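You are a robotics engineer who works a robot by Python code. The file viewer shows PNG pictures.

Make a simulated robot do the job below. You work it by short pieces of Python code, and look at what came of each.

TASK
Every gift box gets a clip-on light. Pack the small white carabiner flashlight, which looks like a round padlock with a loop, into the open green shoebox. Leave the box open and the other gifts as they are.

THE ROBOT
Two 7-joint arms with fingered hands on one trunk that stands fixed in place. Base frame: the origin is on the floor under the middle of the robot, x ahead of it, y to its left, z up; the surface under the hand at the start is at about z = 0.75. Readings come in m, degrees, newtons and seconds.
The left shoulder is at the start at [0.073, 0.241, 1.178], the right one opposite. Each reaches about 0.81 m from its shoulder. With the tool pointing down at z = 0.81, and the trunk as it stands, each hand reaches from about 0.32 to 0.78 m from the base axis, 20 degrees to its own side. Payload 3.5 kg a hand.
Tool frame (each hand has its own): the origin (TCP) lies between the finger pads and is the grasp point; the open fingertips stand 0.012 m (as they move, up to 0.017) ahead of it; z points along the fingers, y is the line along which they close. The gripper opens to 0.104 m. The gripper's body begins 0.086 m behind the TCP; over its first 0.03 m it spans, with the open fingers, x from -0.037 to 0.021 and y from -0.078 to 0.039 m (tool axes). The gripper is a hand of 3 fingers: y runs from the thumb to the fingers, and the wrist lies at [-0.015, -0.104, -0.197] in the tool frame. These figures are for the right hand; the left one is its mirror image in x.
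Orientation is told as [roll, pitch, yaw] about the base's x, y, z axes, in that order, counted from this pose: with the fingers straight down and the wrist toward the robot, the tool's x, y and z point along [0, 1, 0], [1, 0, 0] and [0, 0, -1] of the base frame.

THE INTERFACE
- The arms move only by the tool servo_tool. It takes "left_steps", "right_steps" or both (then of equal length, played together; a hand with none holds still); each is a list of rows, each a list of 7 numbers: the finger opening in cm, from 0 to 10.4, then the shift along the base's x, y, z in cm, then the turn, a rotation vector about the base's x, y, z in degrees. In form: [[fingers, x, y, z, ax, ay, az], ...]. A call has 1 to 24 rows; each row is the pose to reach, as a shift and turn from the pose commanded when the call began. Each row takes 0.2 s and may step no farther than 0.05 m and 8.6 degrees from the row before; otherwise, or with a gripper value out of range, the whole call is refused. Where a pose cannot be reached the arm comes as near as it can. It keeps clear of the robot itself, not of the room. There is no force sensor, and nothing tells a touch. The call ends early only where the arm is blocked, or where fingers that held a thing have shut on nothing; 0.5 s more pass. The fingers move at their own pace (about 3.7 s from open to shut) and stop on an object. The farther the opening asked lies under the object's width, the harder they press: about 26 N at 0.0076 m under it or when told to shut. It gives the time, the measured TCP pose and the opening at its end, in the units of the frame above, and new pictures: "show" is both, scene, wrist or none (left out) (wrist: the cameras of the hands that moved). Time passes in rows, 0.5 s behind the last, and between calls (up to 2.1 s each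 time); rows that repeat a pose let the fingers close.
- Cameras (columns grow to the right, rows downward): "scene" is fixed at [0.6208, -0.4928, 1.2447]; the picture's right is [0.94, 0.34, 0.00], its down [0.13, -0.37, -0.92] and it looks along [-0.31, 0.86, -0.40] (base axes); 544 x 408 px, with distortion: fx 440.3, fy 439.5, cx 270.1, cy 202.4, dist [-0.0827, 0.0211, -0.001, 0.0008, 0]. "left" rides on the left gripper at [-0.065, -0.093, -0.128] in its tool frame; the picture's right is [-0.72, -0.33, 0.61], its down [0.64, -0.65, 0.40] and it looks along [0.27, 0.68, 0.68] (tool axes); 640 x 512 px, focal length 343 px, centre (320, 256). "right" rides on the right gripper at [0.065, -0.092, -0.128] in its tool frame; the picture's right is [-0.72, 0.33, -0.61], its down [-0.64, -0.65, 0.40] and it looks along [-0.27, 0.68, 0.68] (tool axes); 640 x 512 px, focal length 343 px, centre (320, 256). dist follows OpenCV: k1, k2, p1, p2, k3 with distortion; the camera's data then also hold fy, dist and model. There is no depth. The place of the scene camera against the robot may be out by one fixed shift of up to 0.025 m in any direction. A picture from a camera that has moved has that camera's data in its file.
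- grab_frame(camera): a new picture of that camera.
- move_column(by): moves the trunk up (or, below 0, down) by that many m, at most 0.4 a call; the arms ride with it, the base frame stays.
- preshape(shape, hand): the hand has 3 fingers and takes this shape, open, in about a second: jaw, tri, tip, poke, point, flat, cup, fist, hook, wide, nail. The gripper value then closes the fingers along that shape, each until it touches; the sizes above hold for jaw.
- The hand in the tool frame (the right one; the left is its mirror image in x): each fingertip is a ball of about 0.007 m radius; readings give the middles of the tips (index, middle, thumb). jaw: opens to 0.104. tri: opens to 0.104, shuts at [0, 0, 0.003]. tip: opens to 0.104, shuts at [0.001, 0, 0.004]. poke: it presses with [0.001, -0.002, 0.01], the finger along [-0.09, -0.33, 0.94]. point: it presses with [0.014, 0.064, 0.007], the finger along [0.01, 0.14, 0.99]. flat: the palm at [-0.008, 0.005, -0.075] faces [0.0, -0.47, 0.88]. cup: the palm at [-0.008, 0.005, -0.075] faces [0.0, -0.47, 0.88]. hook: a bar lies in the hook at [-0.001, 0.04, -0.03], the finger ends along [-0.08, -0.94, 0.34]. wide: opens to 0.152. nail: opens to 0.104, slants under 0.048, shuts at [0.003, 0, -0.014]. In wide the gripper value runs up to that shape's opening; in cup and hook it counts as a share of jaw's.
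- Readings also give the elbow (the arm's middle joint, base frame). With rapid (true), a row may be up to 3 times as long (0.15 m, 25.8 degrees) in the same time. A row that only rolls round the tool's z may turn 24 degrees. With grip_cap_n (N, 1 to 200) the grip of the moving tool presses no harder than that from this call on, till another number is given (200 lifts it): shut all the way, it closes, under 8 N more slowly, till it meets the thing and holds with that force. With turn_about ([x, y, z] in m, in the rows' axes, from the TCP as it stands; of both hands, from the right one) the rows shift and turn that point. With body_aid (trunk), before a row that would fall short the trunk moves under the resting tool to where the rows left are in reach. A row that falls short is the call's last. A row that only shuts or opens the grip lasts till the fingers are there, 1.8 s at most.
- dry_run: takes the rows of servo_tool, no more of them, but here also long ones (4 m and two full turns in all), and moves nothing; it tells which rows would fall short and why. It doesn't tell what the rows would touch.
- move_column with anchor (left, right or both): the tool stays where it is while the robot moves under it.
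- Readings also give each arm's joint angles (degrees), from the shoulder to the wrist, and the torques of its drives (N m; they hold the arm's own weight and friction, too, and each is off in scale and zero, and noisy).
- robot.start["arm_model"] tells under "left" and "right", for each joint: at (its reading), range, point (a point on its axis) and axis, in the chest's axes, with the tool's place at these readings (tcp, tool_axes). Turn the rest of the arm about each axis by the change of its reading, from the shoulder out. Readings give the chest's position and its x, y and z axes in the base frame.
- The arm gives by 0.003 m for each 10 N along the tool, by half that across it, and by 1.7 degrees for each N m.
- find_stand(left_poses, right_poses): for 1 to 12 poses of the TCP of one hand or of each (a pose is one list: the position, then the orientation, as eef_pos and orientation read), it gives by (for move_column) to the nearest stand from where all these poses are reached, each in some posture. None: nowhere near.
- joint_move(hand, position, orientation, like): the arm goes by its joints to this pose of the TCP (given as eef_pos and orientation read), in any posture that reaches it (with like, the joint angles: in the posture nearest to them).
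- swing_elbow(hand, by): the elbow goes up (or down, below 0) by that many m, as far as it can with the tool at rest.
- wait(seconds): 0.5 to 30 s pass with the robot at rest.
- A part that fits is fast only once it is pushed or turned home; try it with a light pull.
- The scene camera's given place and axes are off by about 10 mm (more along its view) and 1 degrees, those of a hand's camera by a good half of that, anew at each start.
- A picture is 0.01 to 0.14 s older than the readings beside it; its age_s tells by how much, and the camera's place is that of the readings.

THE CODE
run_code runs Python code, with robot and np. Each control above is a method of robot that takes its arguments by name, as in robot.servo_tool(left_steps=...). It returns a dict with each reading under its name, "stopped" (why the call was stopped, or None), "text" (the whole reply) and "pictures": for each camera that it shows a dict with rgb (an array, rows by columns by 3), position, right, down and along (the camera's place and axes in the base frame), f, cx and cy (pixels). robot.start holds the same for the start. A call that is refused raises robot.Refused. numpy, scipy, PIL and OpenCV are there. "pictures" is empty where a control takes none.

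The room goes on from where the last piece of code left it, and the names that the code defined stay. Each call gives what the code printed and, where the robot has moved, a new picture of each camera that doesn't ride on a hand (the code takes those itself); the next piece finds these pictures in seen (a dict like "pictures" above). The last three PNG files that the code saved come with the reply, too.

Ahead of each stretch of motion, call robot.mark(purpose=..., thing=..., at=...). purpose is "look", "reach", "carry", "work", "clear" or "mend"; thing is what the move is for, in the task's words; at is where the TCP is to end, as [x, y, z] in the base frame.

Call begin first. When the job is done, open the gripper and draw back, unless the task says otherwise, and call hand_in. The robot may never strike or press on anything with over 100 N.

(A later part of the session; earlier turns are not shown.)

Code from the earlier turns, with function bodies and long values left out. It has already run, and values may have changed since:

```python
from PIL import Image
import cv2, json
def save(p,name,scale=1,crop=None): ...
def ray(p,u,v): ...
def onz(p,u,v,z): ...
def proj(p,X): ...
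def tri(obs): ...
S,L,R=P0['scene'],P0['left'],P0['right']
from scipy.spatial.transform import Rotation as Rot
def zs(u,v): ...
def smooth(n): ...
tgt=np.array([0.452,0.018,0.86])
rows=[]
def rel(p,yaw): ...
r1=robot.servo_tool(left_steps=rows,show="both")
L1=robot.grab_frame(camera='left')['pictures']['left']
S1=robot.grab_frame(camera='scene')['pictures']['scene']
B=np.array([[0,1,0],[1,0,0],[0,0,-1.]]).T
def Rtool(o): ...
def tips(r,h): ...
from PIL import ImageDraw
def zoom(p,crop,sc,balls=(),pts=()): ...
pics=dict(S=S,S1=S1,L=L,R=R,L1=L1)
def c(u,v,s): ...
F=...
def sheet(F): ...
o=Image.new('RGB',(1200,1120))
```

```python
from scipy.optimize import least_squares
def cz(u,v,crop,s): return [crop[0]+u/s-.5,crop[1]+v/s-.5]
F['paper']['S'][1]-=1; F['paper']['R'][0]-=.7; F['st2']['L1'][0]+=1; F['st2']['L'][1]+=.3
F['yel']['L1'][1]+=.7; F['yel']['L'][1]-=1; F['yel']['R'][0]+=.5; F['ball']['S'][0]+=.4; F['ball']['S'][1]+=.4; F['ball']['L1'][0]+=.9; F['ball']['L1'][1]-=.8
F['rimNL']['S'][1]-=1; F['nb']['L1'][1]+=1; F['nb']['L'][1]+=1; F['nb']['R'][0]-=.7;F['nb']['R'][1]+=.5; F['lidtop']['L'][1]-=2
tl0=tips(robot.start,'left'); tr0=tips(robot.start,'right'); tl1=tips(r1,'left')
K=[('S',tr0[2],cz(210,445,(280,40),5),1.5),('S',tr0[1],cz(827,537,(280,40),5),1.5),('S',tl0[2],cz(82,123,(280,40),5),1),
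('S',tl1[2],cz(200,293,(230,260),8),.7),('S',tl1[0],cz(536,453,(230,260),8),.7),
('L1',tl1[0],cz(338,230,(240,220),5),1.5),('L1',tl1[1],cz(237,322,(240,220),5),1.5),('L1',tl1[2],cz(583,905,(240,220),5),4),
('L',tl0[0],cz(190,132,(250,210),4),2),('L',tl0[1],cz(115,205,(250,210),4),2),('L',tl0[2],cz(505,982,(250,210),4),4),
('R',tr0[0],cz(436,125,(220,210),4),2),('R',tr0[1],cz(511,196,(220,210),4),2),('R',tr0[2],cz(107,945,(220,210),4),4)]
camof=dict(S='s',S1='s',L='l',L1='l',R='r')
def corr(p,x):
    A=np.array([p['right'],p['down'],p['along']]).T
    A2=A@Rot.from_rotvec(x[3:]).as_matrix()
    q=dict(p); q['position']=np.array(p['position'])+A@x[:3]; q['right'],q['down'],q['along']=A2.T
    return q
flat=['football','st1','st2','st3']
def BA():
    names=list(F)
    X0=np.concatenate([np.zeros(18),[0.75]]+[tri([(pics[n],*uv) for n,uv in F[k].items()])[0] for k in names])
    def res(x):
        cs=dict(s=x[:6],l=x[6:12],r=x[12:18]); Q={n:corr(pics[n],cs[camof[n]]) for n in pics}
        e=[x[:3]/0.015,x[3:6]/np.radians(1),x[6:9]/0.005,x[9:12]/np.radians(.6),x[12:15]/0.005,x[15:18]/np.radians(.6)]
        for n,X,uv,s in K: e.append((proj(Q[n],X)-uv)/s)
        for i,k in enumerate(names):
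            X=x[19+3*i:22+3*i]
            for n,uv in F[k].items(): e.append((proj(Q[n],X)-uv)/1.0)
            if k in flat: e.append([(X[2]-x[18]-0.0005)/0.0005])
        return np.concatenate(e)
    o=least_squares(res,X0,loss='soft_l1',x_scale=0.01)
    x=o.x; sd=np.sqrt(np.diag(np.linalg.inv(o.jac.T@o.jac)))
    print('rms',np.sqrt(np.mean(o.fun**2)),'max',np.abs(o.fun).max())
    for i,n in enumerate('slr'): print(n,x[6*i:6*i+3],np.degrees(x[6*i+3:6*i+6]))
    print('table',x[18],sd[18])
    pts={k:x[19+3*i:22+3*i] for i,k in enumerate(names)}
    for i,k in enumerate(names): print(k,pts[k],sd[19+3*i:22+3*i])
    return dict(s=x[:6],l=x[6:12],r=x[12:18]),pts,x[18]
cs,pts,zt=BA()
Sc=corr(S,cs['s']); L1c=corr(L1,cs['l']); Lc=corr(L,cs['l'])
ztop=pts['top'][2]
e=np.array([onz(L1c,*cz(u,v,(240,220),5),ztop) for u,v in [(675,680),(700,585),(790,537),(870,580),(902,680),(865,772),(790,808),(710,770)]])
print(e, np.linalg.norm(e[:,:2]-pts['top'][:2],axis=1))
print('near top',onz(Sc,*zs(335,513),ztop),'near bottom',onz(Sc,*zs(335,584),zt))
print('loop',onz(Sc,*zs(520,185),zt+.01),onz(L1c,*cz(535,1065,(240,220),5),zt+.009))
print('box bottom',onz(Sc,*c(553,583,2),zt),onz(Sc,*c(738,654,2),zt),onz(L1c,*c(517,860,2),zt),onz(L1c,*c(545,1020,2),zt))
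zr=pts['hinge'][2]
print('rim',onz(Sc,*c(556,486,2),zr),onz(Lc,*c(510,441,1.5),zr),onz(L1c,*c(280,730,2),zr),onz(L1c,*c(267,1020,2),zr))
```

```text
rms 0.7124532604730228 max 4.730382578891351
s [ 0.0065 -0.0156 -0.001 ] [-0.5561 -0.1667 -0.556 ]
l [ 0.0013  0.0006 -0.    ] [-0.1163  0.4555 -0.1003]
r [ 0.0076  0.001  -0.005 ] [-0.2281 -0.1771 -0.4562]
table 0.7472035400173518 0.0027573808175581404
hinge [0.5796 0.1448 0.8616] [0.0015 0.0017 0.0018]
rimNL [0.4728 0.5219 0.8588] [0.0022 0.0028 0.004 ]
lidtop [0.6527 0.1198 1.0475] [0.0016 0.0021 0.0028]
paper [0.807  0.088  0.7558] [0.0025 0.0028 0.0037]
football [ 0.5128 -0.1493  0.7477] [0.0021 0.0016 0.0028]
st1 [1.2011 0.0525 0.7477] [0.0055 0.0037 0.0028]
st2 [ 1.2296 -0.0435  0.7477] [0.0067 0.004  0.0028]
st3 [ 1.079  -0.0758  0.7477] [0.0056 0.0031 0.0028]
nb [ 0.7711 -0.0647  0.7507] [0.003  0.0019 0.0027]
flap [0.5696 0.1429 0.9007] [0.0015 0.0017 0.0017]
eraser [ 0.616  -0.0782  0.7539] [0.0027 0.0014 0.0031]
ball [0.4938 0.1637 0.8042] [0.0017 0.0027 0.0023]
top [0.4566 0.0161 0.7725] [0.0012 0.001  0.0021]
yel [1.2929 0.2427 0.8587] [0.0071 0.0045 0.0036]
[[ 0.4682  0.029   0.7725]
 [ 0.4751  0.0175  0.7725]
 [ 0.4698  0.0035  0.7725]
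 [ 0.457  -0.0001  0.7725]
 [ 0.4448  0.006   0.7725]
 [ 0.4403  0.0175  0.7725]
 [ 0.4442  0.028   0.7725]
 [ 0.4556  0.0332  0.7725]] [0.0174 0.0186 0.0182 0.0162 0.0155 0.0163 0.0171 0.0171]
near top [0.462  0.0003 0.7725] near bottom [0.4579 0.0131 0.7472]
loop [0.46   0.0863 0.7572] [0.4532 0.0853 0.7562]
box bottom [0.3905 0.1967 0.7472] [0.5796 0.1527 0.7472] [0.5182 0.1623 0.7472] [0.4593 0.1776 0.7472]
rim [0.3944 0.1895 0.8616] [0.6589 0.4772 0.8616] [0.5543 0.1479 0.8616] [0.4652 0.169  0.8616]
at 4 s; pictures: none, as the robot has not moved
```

```python
def BA2():
    names=list(F)
    X0=np.concatenate([np.zeros(18),[0.75]]+[tri([(pics[n],*uv) for n,uv in F[k].items()])[0] for k in names])
    lab=[]
    def res(x,lab=None):
        cs=dict(s=x[:6],l=x[6:12],r=x[12:18]); Q={n:corr(pics[n],cs[camof[n]]) for n in pics}
        e=[('ps',x[:3]/0.015),('rs',x[3:6]/np.radians(1)),('pl',x[6:9]/0.005),('rl',x[9:12]/np.radians(.6)),('pr',x[12:15]/0.005),('rr',x[15:18]/np.radians(.6))]
        for j,(n,X,uv,s) in enumerate(K): e.append((f'K{j}',(proj(Q[n],X)-uv)/s))
        P={}
        for i,k in enumerate(names):
            X=x[19+3*i:22+3*i]; P[k]=X
            for n,uv in F[k].items(): e.append((k+n,(proj(Q[n],X)-uv)/(2.5 if k=='football' else 1.0)))
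            if k in flat: e.append((k+'z',[(X[2]-x[18]-0.0005)/0.0005]))
        zt=x[18]; zr=P['hinge'][2]
        a=onz(Q['S'],*c(556,486,2),zr); h=P['hinge']; t=(h-a)/np.linalg.norm(h-a); nrm=np.array([-t[1],t[0],0])
        w=[onz(Q['S'],*cz(372,253,(230,260),8),zt),onz(Q['S'],*cz(1110,543,(230,260),8),zt),onz(Q['L1'],*c(517,860,2),zt),onz(Q['L1'],*c(545,1020,2),zt),onz(Q['L1'],*c(280,730,2),zr),onz(Q['L1'],*c(267,1020,2),zr),P['ball']]
        e.append(('wall',[(q-h)@nrm/0.0015 for q in w]))
        if lab is not None: lab+=e
        return np.concatenate([v for k,v in e])
    o=least_squares(res,X0,loss='soft_l1',x_scale=0.01)
    x=o.x; sd=np.sqrt(np.diag(np.linalg.inv(o.jac.T@o.jac)))
    res(x,lab); print([(k,np.round(v,1)) for k,v in lab if np.abs(v).max()>1.8])
    for i,n in enumerate('slr'): print(n,x[6*i:6*i+3],np.degrees(x[6*i+3:6*i+6]))
    print('table',x[18],sd[18])
    pts={k:x[19+3*i:22+3*i] for i,k in enumerate(names)}
    for k in ['top','hinge','rimNL','paper','lidtop']: print(k,pts[k])
    return dict(s=x[:6],l=x[6:12],r=x[12:18]),pts,x[18]
cs,pts,zt=BA2()
Sc=corr(S,cs['s']); L1c=corr(L1,cs['l']); Lc=corr(L,cs['l'])
```

```text
[('K13', array([ 0. , -2.2])), ('lidtopL', array([-5.4, -1.8]))]
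s [ 0.0059 -0.0164 -0.0012] [-0.6352 -0.1127 -0.5394]
l [ 0.0016  0.0009 -0.0013] [-0.0259  0.336  -0.0784]
r [ 0.0076  0.0012 -0.0056] [-0.181  -0.1272 -0.4147]
table 0.7509809130495768 0.0016333591423486162
top [0.4566 0.0163 0.7718]
hinge [0.5802 0.1444 0.8608]
rimNL [0.4734 0.523  0.8577]
paper [0.8078 0.0882 0.7551]
lidtop [0.6527 0.1198 1.0479]
at 4 s; pictures: none, as the robot has not moved
```

```python
g=np.array([0.4572,0.0152,0.767])
cmd=tgt.copy()
d=g-(cmd+np.array([0.0006,-0.0003,0.0002]))
rows=[[6.2+(5.6-6.2)*s,*(d*100*np.array([min(1,s*1.6),min(1,s*1.6),s])),0,0,5*min(1,s*1.4)] for s in smooth(7)]
robot.mark(purpose="reach",thing="white carabiner flashlight",at=g.tolist())
r2=robot.servo_tool(left_steps=rows,show="both"); cmd=cmd+d
print('\n'.join(l for l in r2['text'].split('\n') if not l.startswith('right')), r2['stopped'])
L2=corr(r2['pictures']['left'],cs['l']); S2=corr(r2['pictures']['scene'],cs['s'])
zoom(L2,(180,220,390,450),5,tips(r2,'left'),[pts['top']]).save('a.png')
zoom(S2,(230,280,350,390),8,tips(r2,'left'),[pts['top']]).save('b.png')
```

```text
time: 5.4
left_eef_pos: [0.4577, 0.0157, 0.7651]
left_orientation: [-0.1, 0.0, -7.0]
left_width: 0.0576
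left_shape: jaw
left_fingertips: [[-0.0063, 0.036, 0.0043], [0.0103, 0.036, 0.0045], [-0.0003, -0.0372, 0.0025]]
left_joint angles: [51.7, 19.2, -78.9, 103.4, 10.8, -81.5, 72.9]
left_joint torques: [9.85, -0.62, 4.78, 3.45, -0.59, 0.15, 0.09]
left_elbow: [0.2789, 0.3132, 0.9696]
left joints allow a turn about the tool's z of: [170.0, -60.0]
trunk travel left (down, up): [-0.275, 0.479]
chest position: [0.0535, 0.0, 1.1813]
chest axes: [[0.9889, 0.0, -0.1485], [0.0, 1.0, 0.0], [0.1485, 0.0, 0.9889]] None
at 5 s; pictures: scene, a.png, b.png
```

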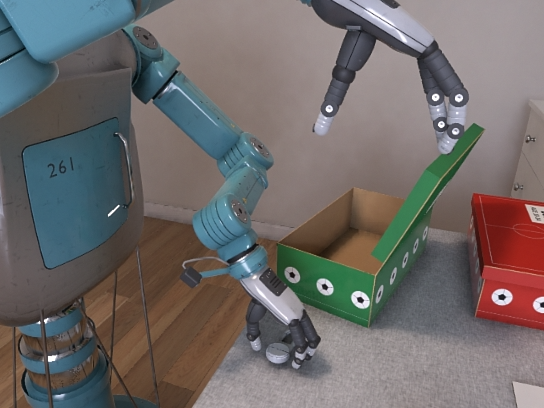

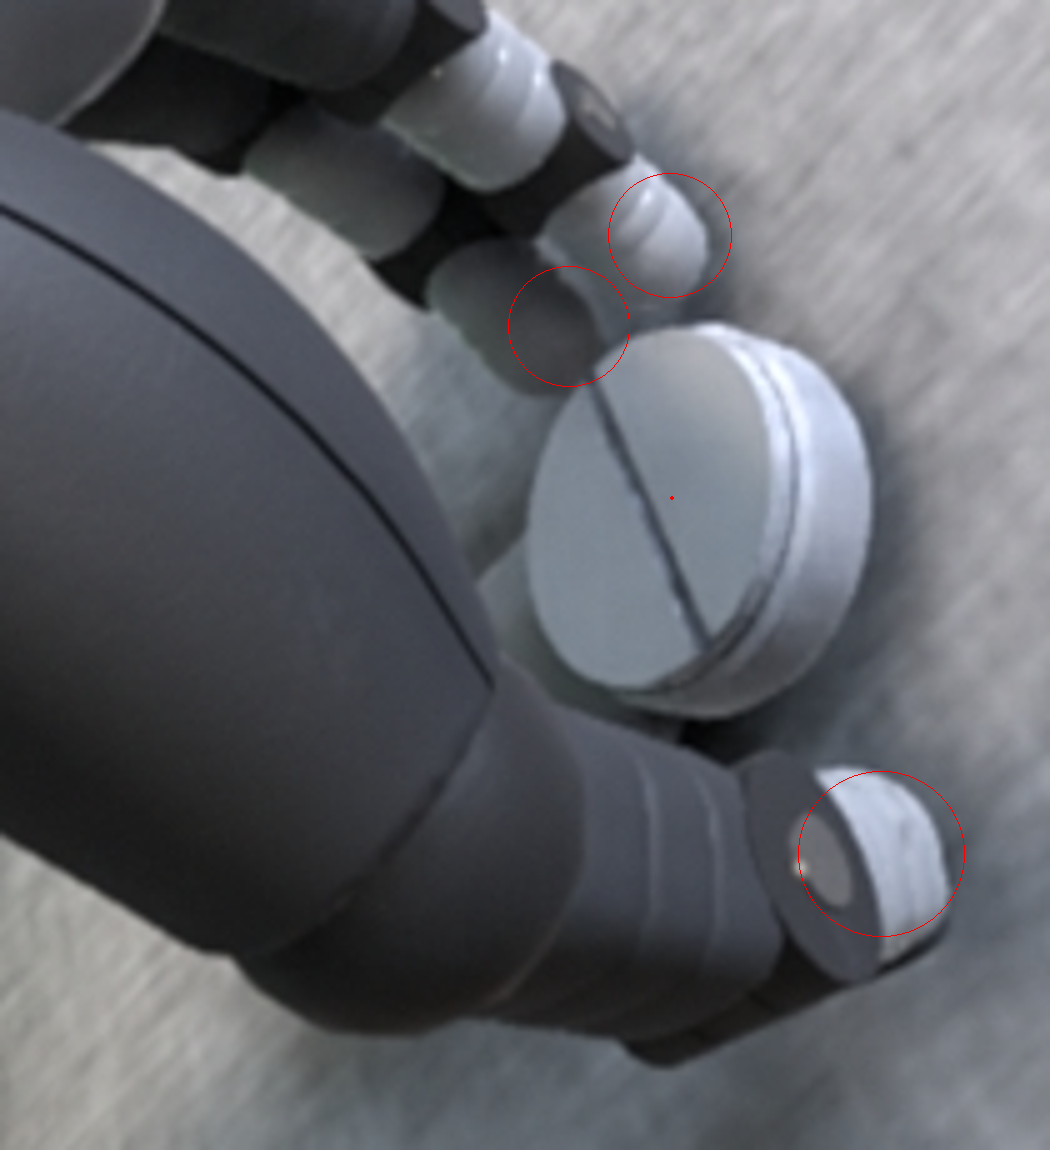

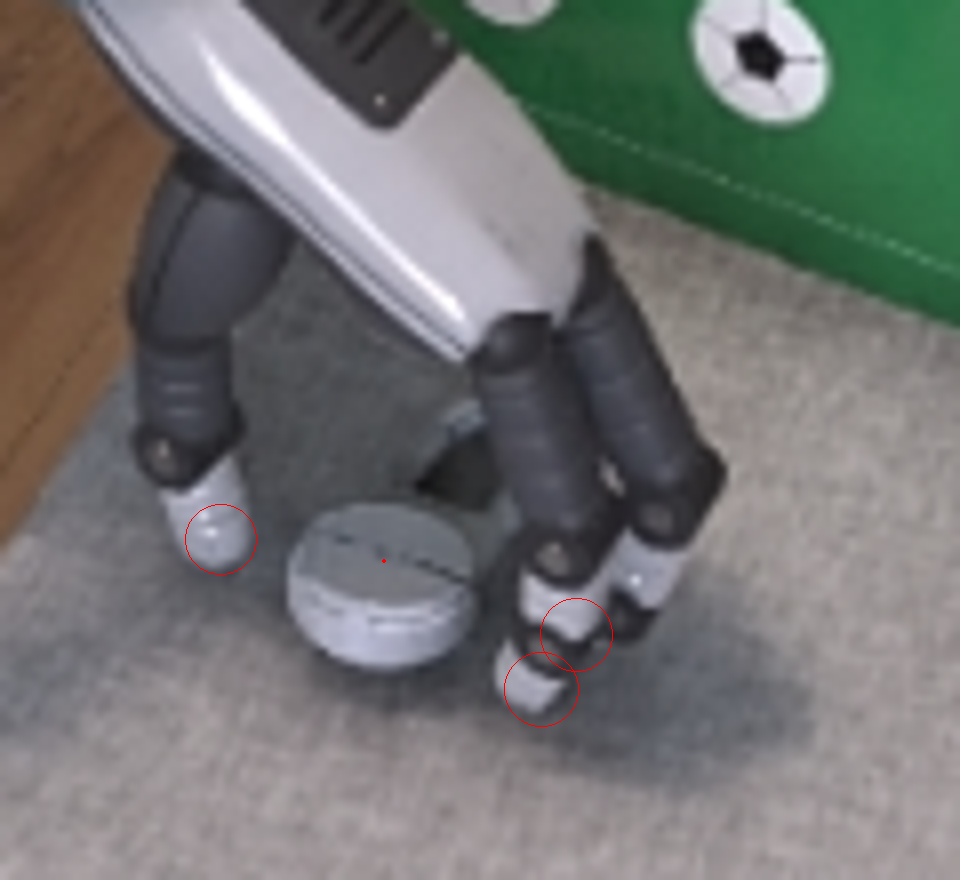

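```python
robot.mark(purpose="reach",thing="white carabiner flashlight",at=g.tolist())
r3=robot.servo_tool(left_steps=[[0,0,0,0,0,0,0]],grip_cap_n=12,show="both")
def show(r): print('\n'.join(l for l in r['text'].split('\n') if not l.startswith(('right','chest','trunk'))), r['stopped'])
show(r3)
L3=corr(r3['pictures']['left'],cs['l']); S3=corr(r3['pictures']['scene'],cs['s'])
zoom(L3,(180,220,390,450),4).save('a.png')
zoom(S3,(230,280,350,390),7).save('b.png')
```

```text
time: 7.6
left_eef_pos: [0.4576, 0.0157, 0.7655]
left_orientation: [-0.1, -0.1, -7.2]
left_width: 0.0285
left_shape: jaw
left_fingertips: [[-0.0059, 0.0202, 0.004], [0.0118, 0.0188, 0.0043], [0.0001, -0.0253, 0.0034]]
left_joint angles: [51.8, 19.2, -78.9, 103.4, 10.9, -81.5, 72.9]
left_joint torques: [9.93, -0.5, 4.89, 3.16, -0.54, 0.05, 0.06]
left_elbow: [0.2789, 0.3132, 0.9696]
left joints allow a turn about the tool's z of: [170.0, -60.0] None
at 8 s; pictures: scene, a.png, b.png
```

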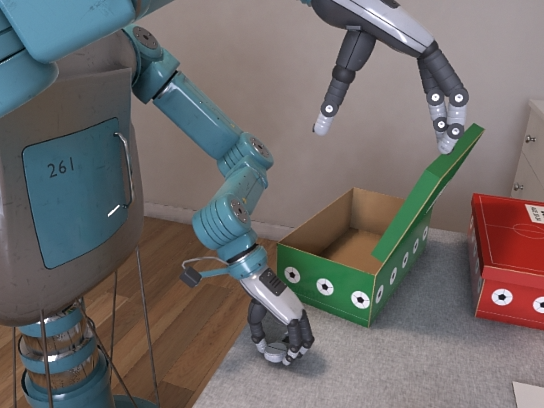

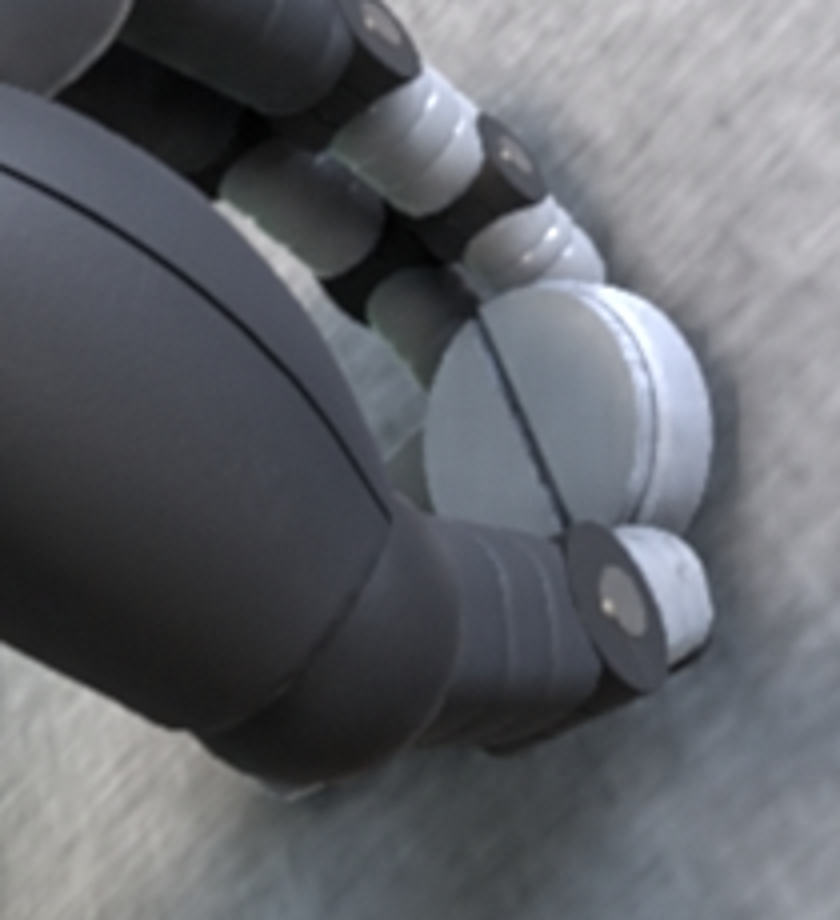

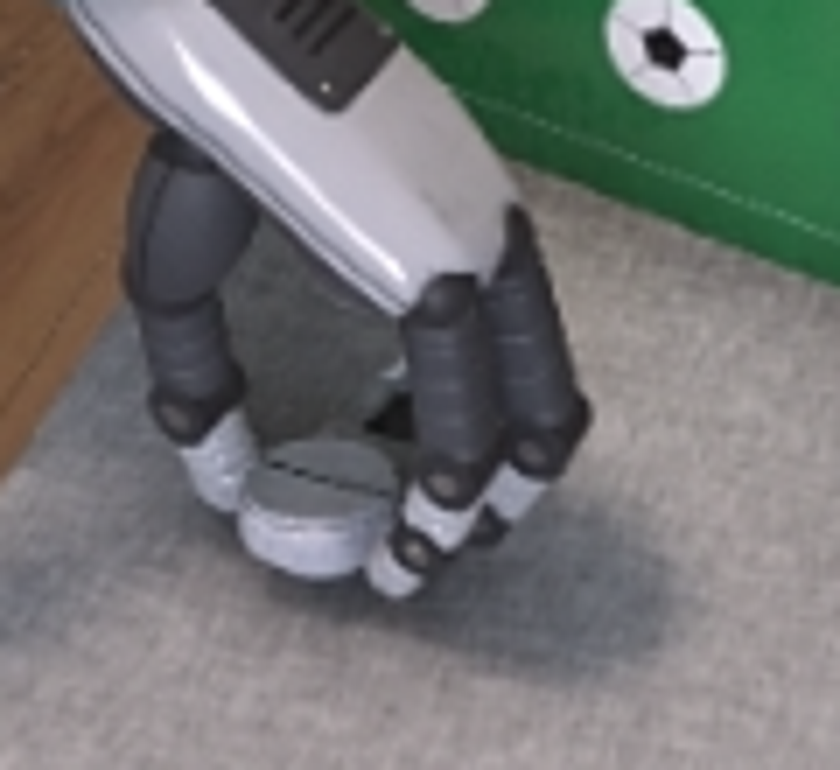

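```python
P=[g,np.array([0.457,0.005,1.02]),np.array([0.53,0.315,1.02]),np.array([0.533,0.313,0.85])]
tt=np.linspace(0,1,400)[:,None]
C=(1-tt)**3*P[0]+3*(1-tt)**2*tt*P[1]+3*(1-tt)*tt**2*P[2]+tt**3*P[3]
al=np.r_[0,np.cumsum(np.linalg.norm(np.diff(C,axis=0),axis=1))]
rows=[]
for s in smooth(22):
    p=np.array([np.interp(s*al[-1],al,C[:,i]) for i in range(3)])
    rows.append([0,*((p-g)*100),0,0,-6.5*s])
dr=robot.dry_run(left_steps=rows)['text']; print(dr)
if dr.startswith('every row'):
    robot.mark(purpose="carry",thing="white carabiner flashlight",at=P[3].tolist())
    r4=robot.servo_tool(left_steps=rows,show="both"); show(r4)
    L4=corr(r4['pictures']['left'],cs['l']); S4=corr(r4['pictures']['scene'],cs['s'])
    zoom(L4,(0,0,640,512),2).save('a.png')
    zoom(S4,(240,100,460,340),4).save('b.png')
```

```text
every row is in reach
left fingertips at the last pose, as now bent (base frame): [[0.551, 0.303, 0.846], [0.554, 0.319, 0.846], [0.509, 0.319, 0.847]]
time: 12.3
left_eef_pos: [0.5336, 0.3124, 0.8494]
left_orientation: [-0.2, 0.1, -13.4]
left_width: 0.0269
left_shape: jaw
left_fingertips: [[-0.0059, 0.0202, 0.004], [0.0118, 0.0188, 0.0043], [0.0001, -0.0253, 0.0034]]
left_joint angles: [50.0, 61.5, -53.1, 104.6, 51.3, -54.4, 28.5]
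left_joint torques: [9.4, 5.89, 6.24, 1.94, -0.26, 0.47, 0.16]
left_elbow: [0.1939, 0.4962, 1.0688]
left joints allow a turn about the tool's z of: [130.0, -160.0] None
at 12 s; pictures: scene, a.png, b.png
```

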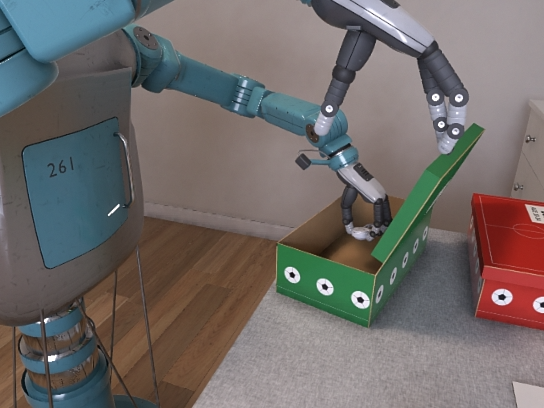

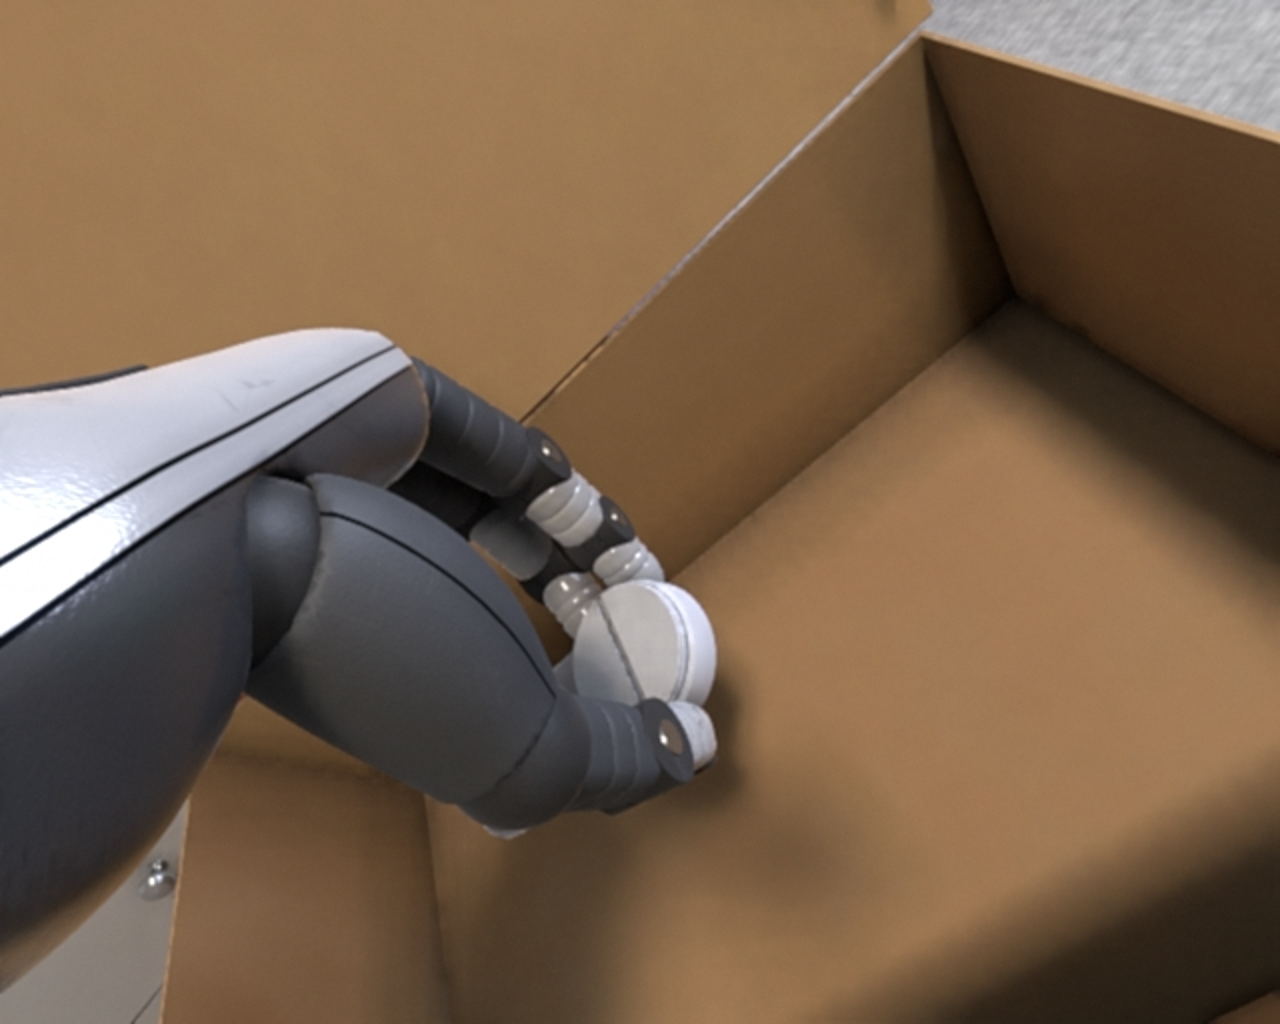

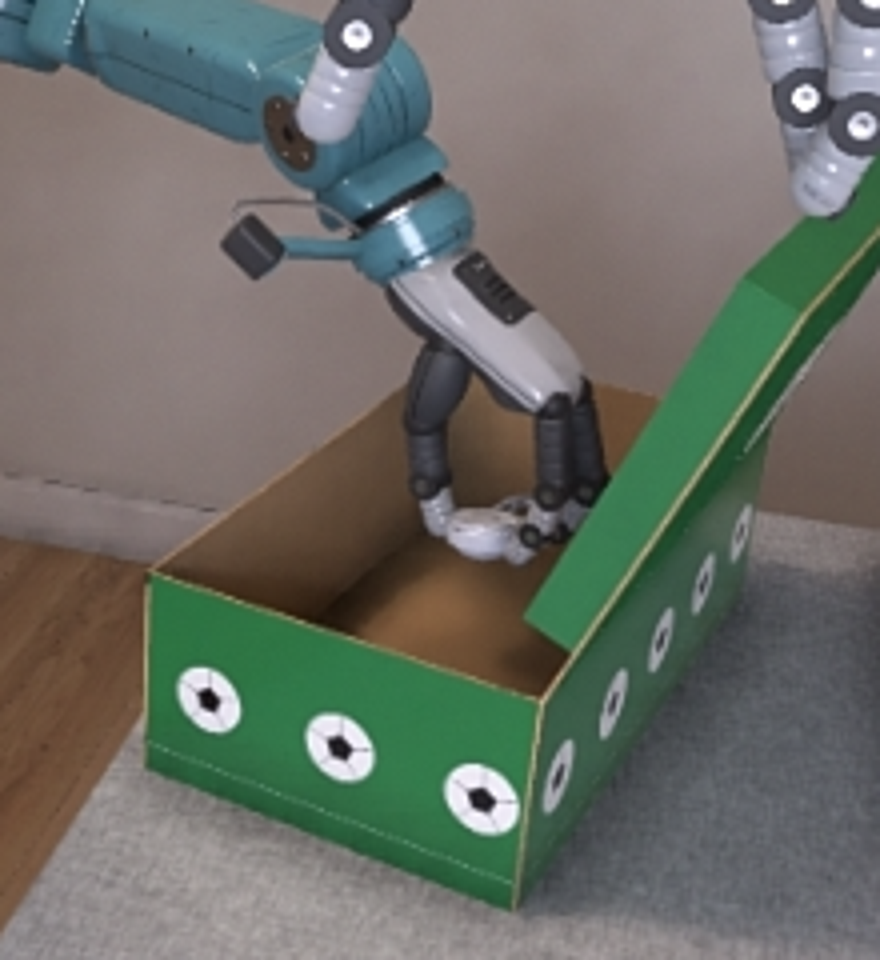

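```python
f1=tri([(Lc,*c(859,331,1.5)),(L4,*c(1017,296,2))]); print('floor corner',f1)
print('rim corner',tri([(Lc,*c(847,268,1.5)),(L4,*c(922,40,2)),(Sc,*c(749,547,2))]))
for z in (0.751,0.754,0.757,0.76): print(z,onz(L4,*c(1017,296,2),z),onz(Lc,*c(859,331,1.5),z))
if 0.745<f1[0][2]<0.76:
    place=np.array([0.534,0.313,0.7698])
    d=(place-P[3])*100
    t=np.arange(1,9)/8; ss=1-(1-t)**3*(1+3*t)
    rows=[[0,*(d*s),0,0,0] for s in ss]
    robot.mark(purpose="carry",thing="white carabiner flashlight",at=place.tolist())
    r5=robot.servo_tool(left_steps=rows,show="both"); show(r5)
    L5=corr(r5['pictures']['left'],cs['l']); S5=corr(r5['pictures']['scene'],cs['s'])
    zoom(L5,(180,220,390,450),4).save('a.png')
    zoom(S5,(240,100,460,340),4).save('b.png')
```

```text
floor corner (array([0.5758, 0.1498, 0.7581]), [0.0004, 0.0004])
rim corner (array([0.5774, 0.148 , 0.8615]), [0.0003, 0.0001, 0.0002])
0.751 [0.5804 0.1457 0.751 ] [0.5795 0.1479 0.751 ]
0.754 [0.5783 0.1473 0.754 ] [0.5781 0.1488 0.754 ]
0.757 [0.5763 0.149  0.757 ] [0.5767 0.1497 0.757 ]
0.76 [0.5742 0.1506 0.76  ] [0.5753 0.1506 0.76  ]
time: 14.2
left_eef_pos: [0.5328, 0.3126, 0.7697]
left_orientation: [-0.2, 0.0, -13.4]
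left_width: 0.0269
left_shape: jaw
left_fingertips: [[-0.0059, 0.0202, 0.004], [0.0118, 0.0188, 0.0043], [-0.0012, -0.025, 0.0031]]
left_joint angles: [43.6, 56.1, -55.3, 95.2, 44.9, -44.8, 27.5]
left_joint torques: [9.05, 6.22, 6.09, 1.92, -0.14, 0.56, 0.08]
left_elbow: [0.1937, 0.4777, 1.0361]
left joints allow a turn about the tool's z of: [100.0, -160.0] None
at 14 s; pictures: scene, a.png, b.png
```

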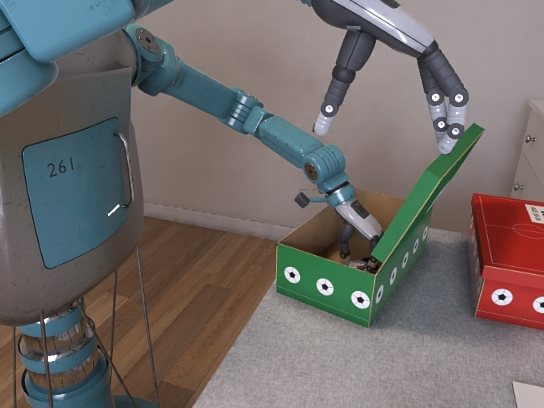

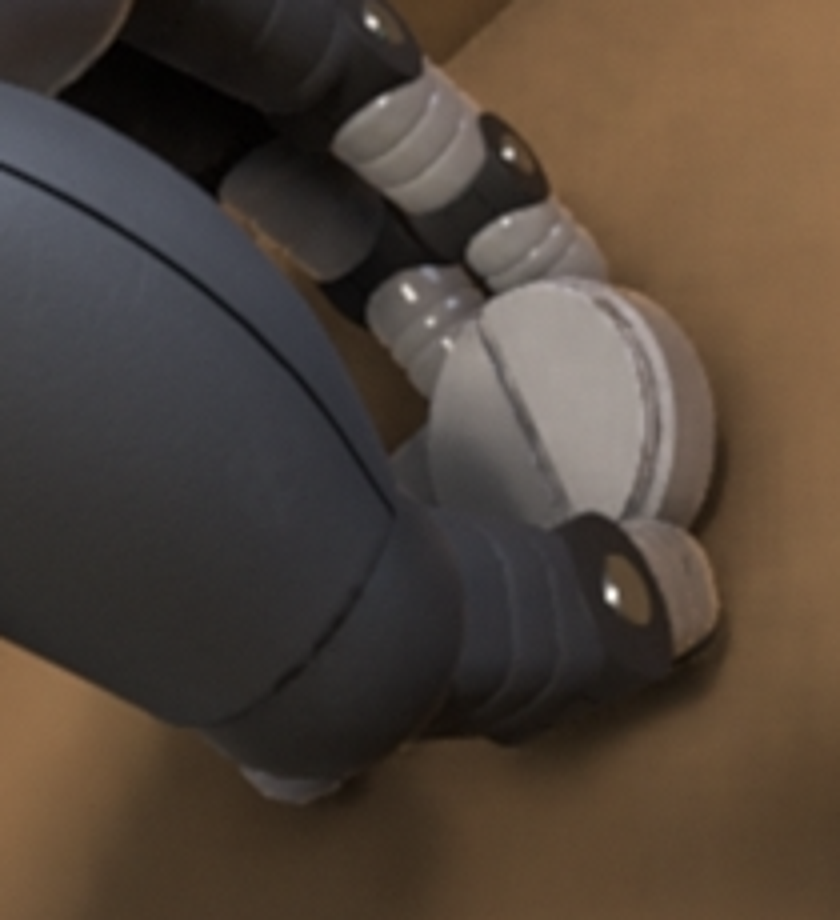

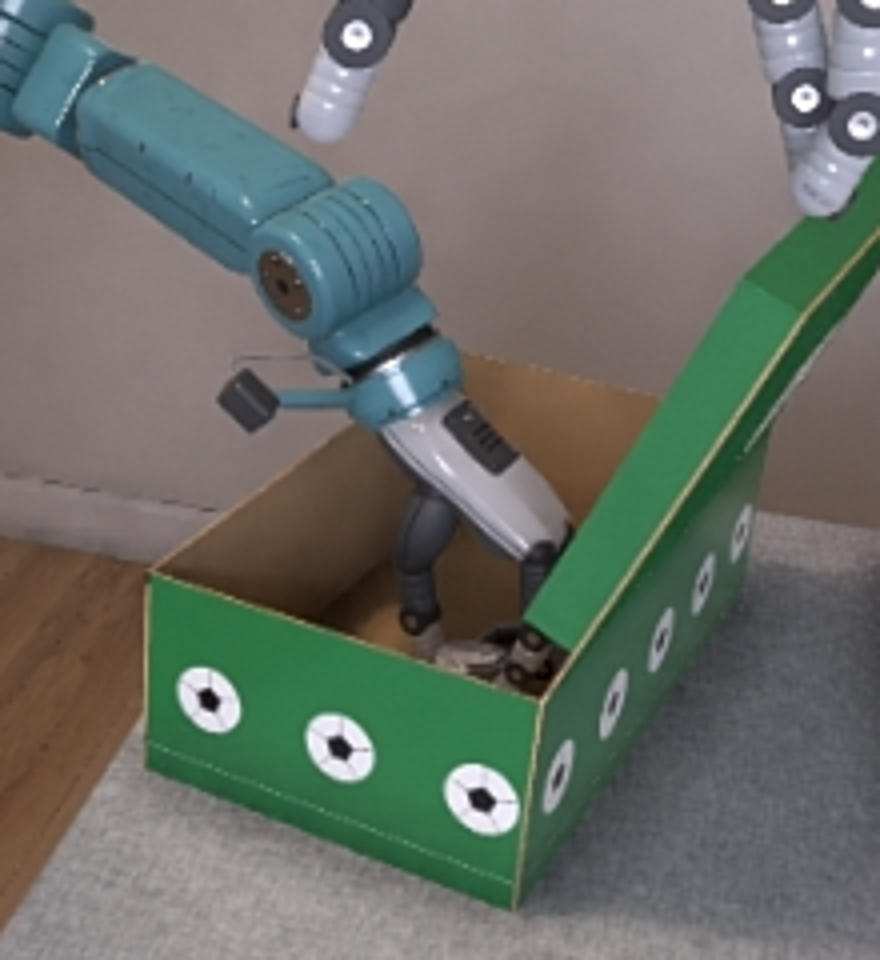

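```python
end=np.array([0.475,0.328,1.0])
d=(end-place)*100
rows=[[5.5,0,0,0,0,0,0]]
for s in smooth(12):
    h=max(0,(s-0.4)/0.6)**2
    rows.append([5.5+2.5*h,d[0]*h,d[1]*h,d[2]*s,0,0,0])
dr=robot.dry_run(left_steps=rows)['text']; print(dr)
if dr.startswith('every row'):
    robot.mark(purpose="clear",thing="white carabiner flashlight",at=end.tolist())
    r6=robot.servo_tool(left_steps=rows,show="both"); show(r6)
    L6=corr(r6['pictures']['left'],cs['l']); S6=corr(r6['pictures']['scene'],cs['s'])
    zoom(L6,(0,0,640,512),2).save('a.png')
    o=Image.new('RGB',(1500,780)); o.paste(zoom(Sc,(250,110,500,370),3),(0,0)); o.paste(zoom(S6,(250,110,500,370),3),(750,0)); o.save('b.png')
```

```text
every row is in reach
left fingertips at the last pose, as now bent (base frame): [[0.493, 0.318, 0.996], [0.496, 0.334, 0.996], [0.451, 0.333, 0.997]]
time: 18.2
left_eef_pos: [0.4728, 0.3296, 1.0009]
left_orientation: [-0.2, 0.0, -13.2]
left_width: 0.0818
left_shape: jaw
left_fingertips: [[-0.0064, 0.0463, 0.0043], [0.0107, 0.0476, 0.004], [-0.0002, -0.0485, 0.0037]]
left_joint angles: [59.9, 77.1, -42.8, 122.6, 70.4, -69.5, 30.0]
left_joint torques: [8.29, 6.05, 6.2, -0.17, -0.14, 0.41, 0.04]
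left_elbow: [0.1562, 0.5316, 1.1399]
left joints allow a turn about the tool's z of: [190.0, -140.0] None
at 18 s; pictures: scene, a.png, b.png
```

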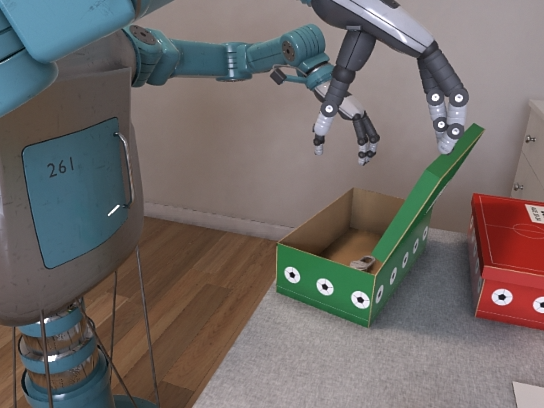

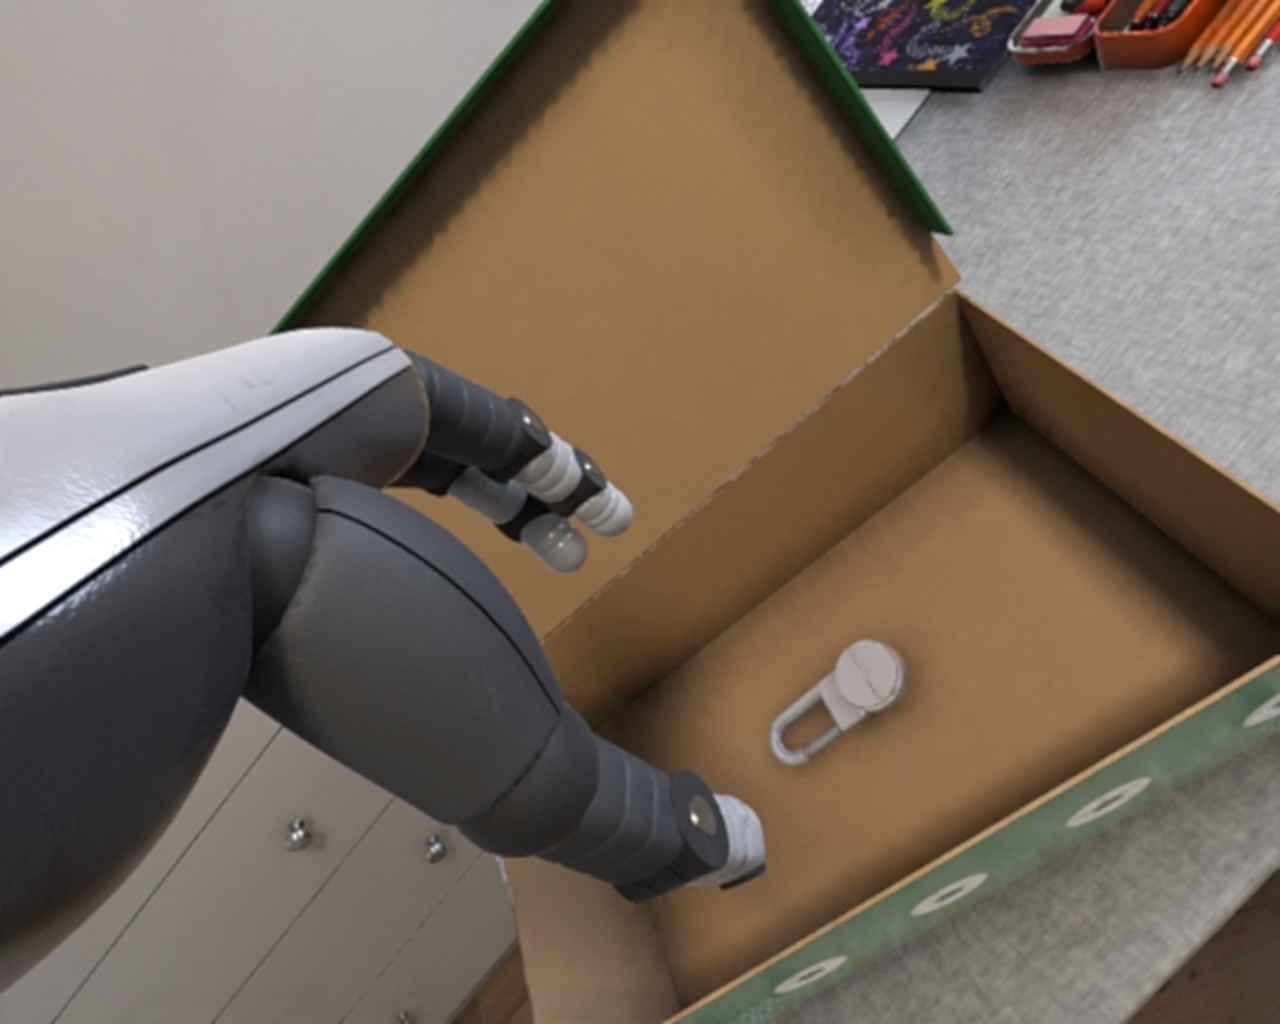

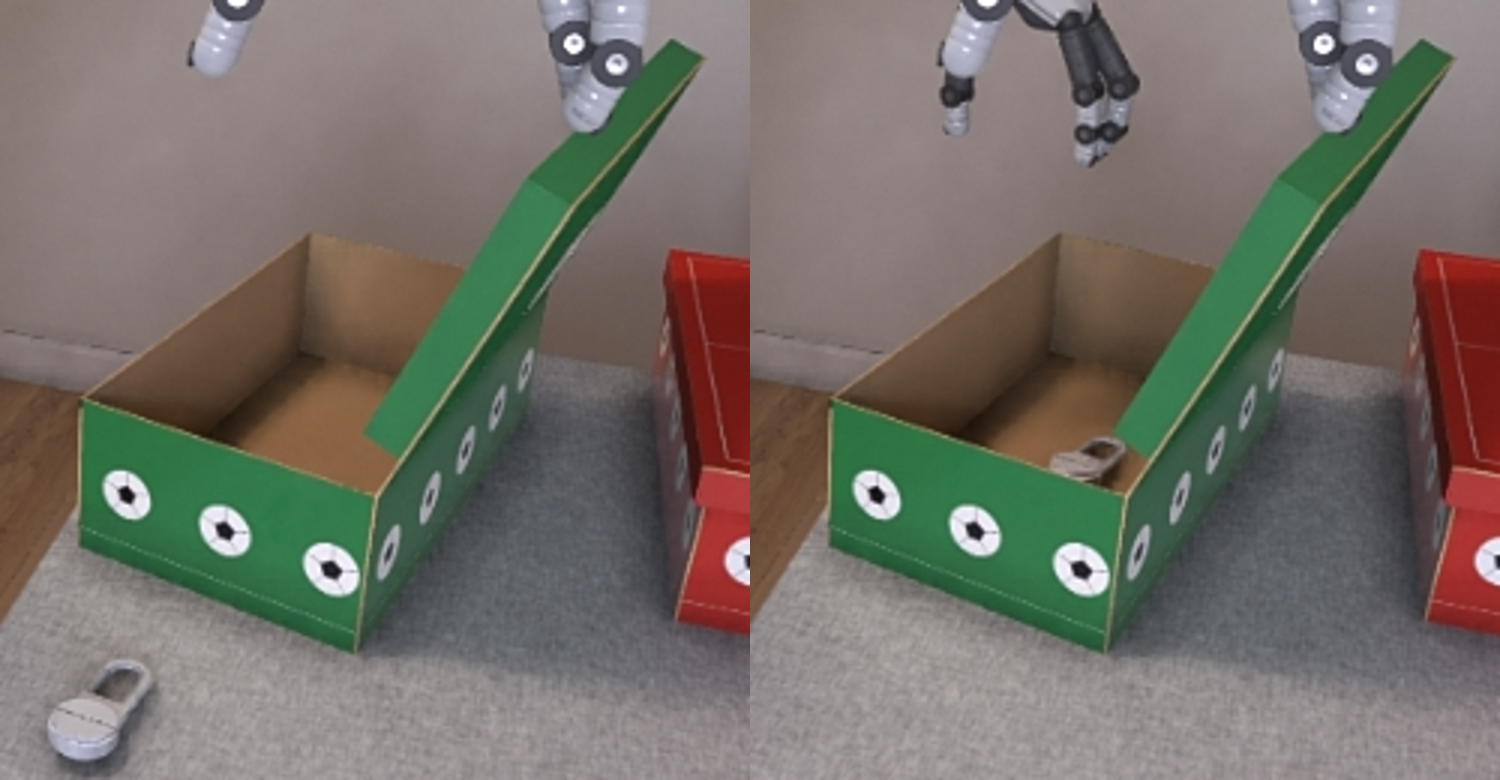

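Request:
hand_in()

```text
Handed in.
```

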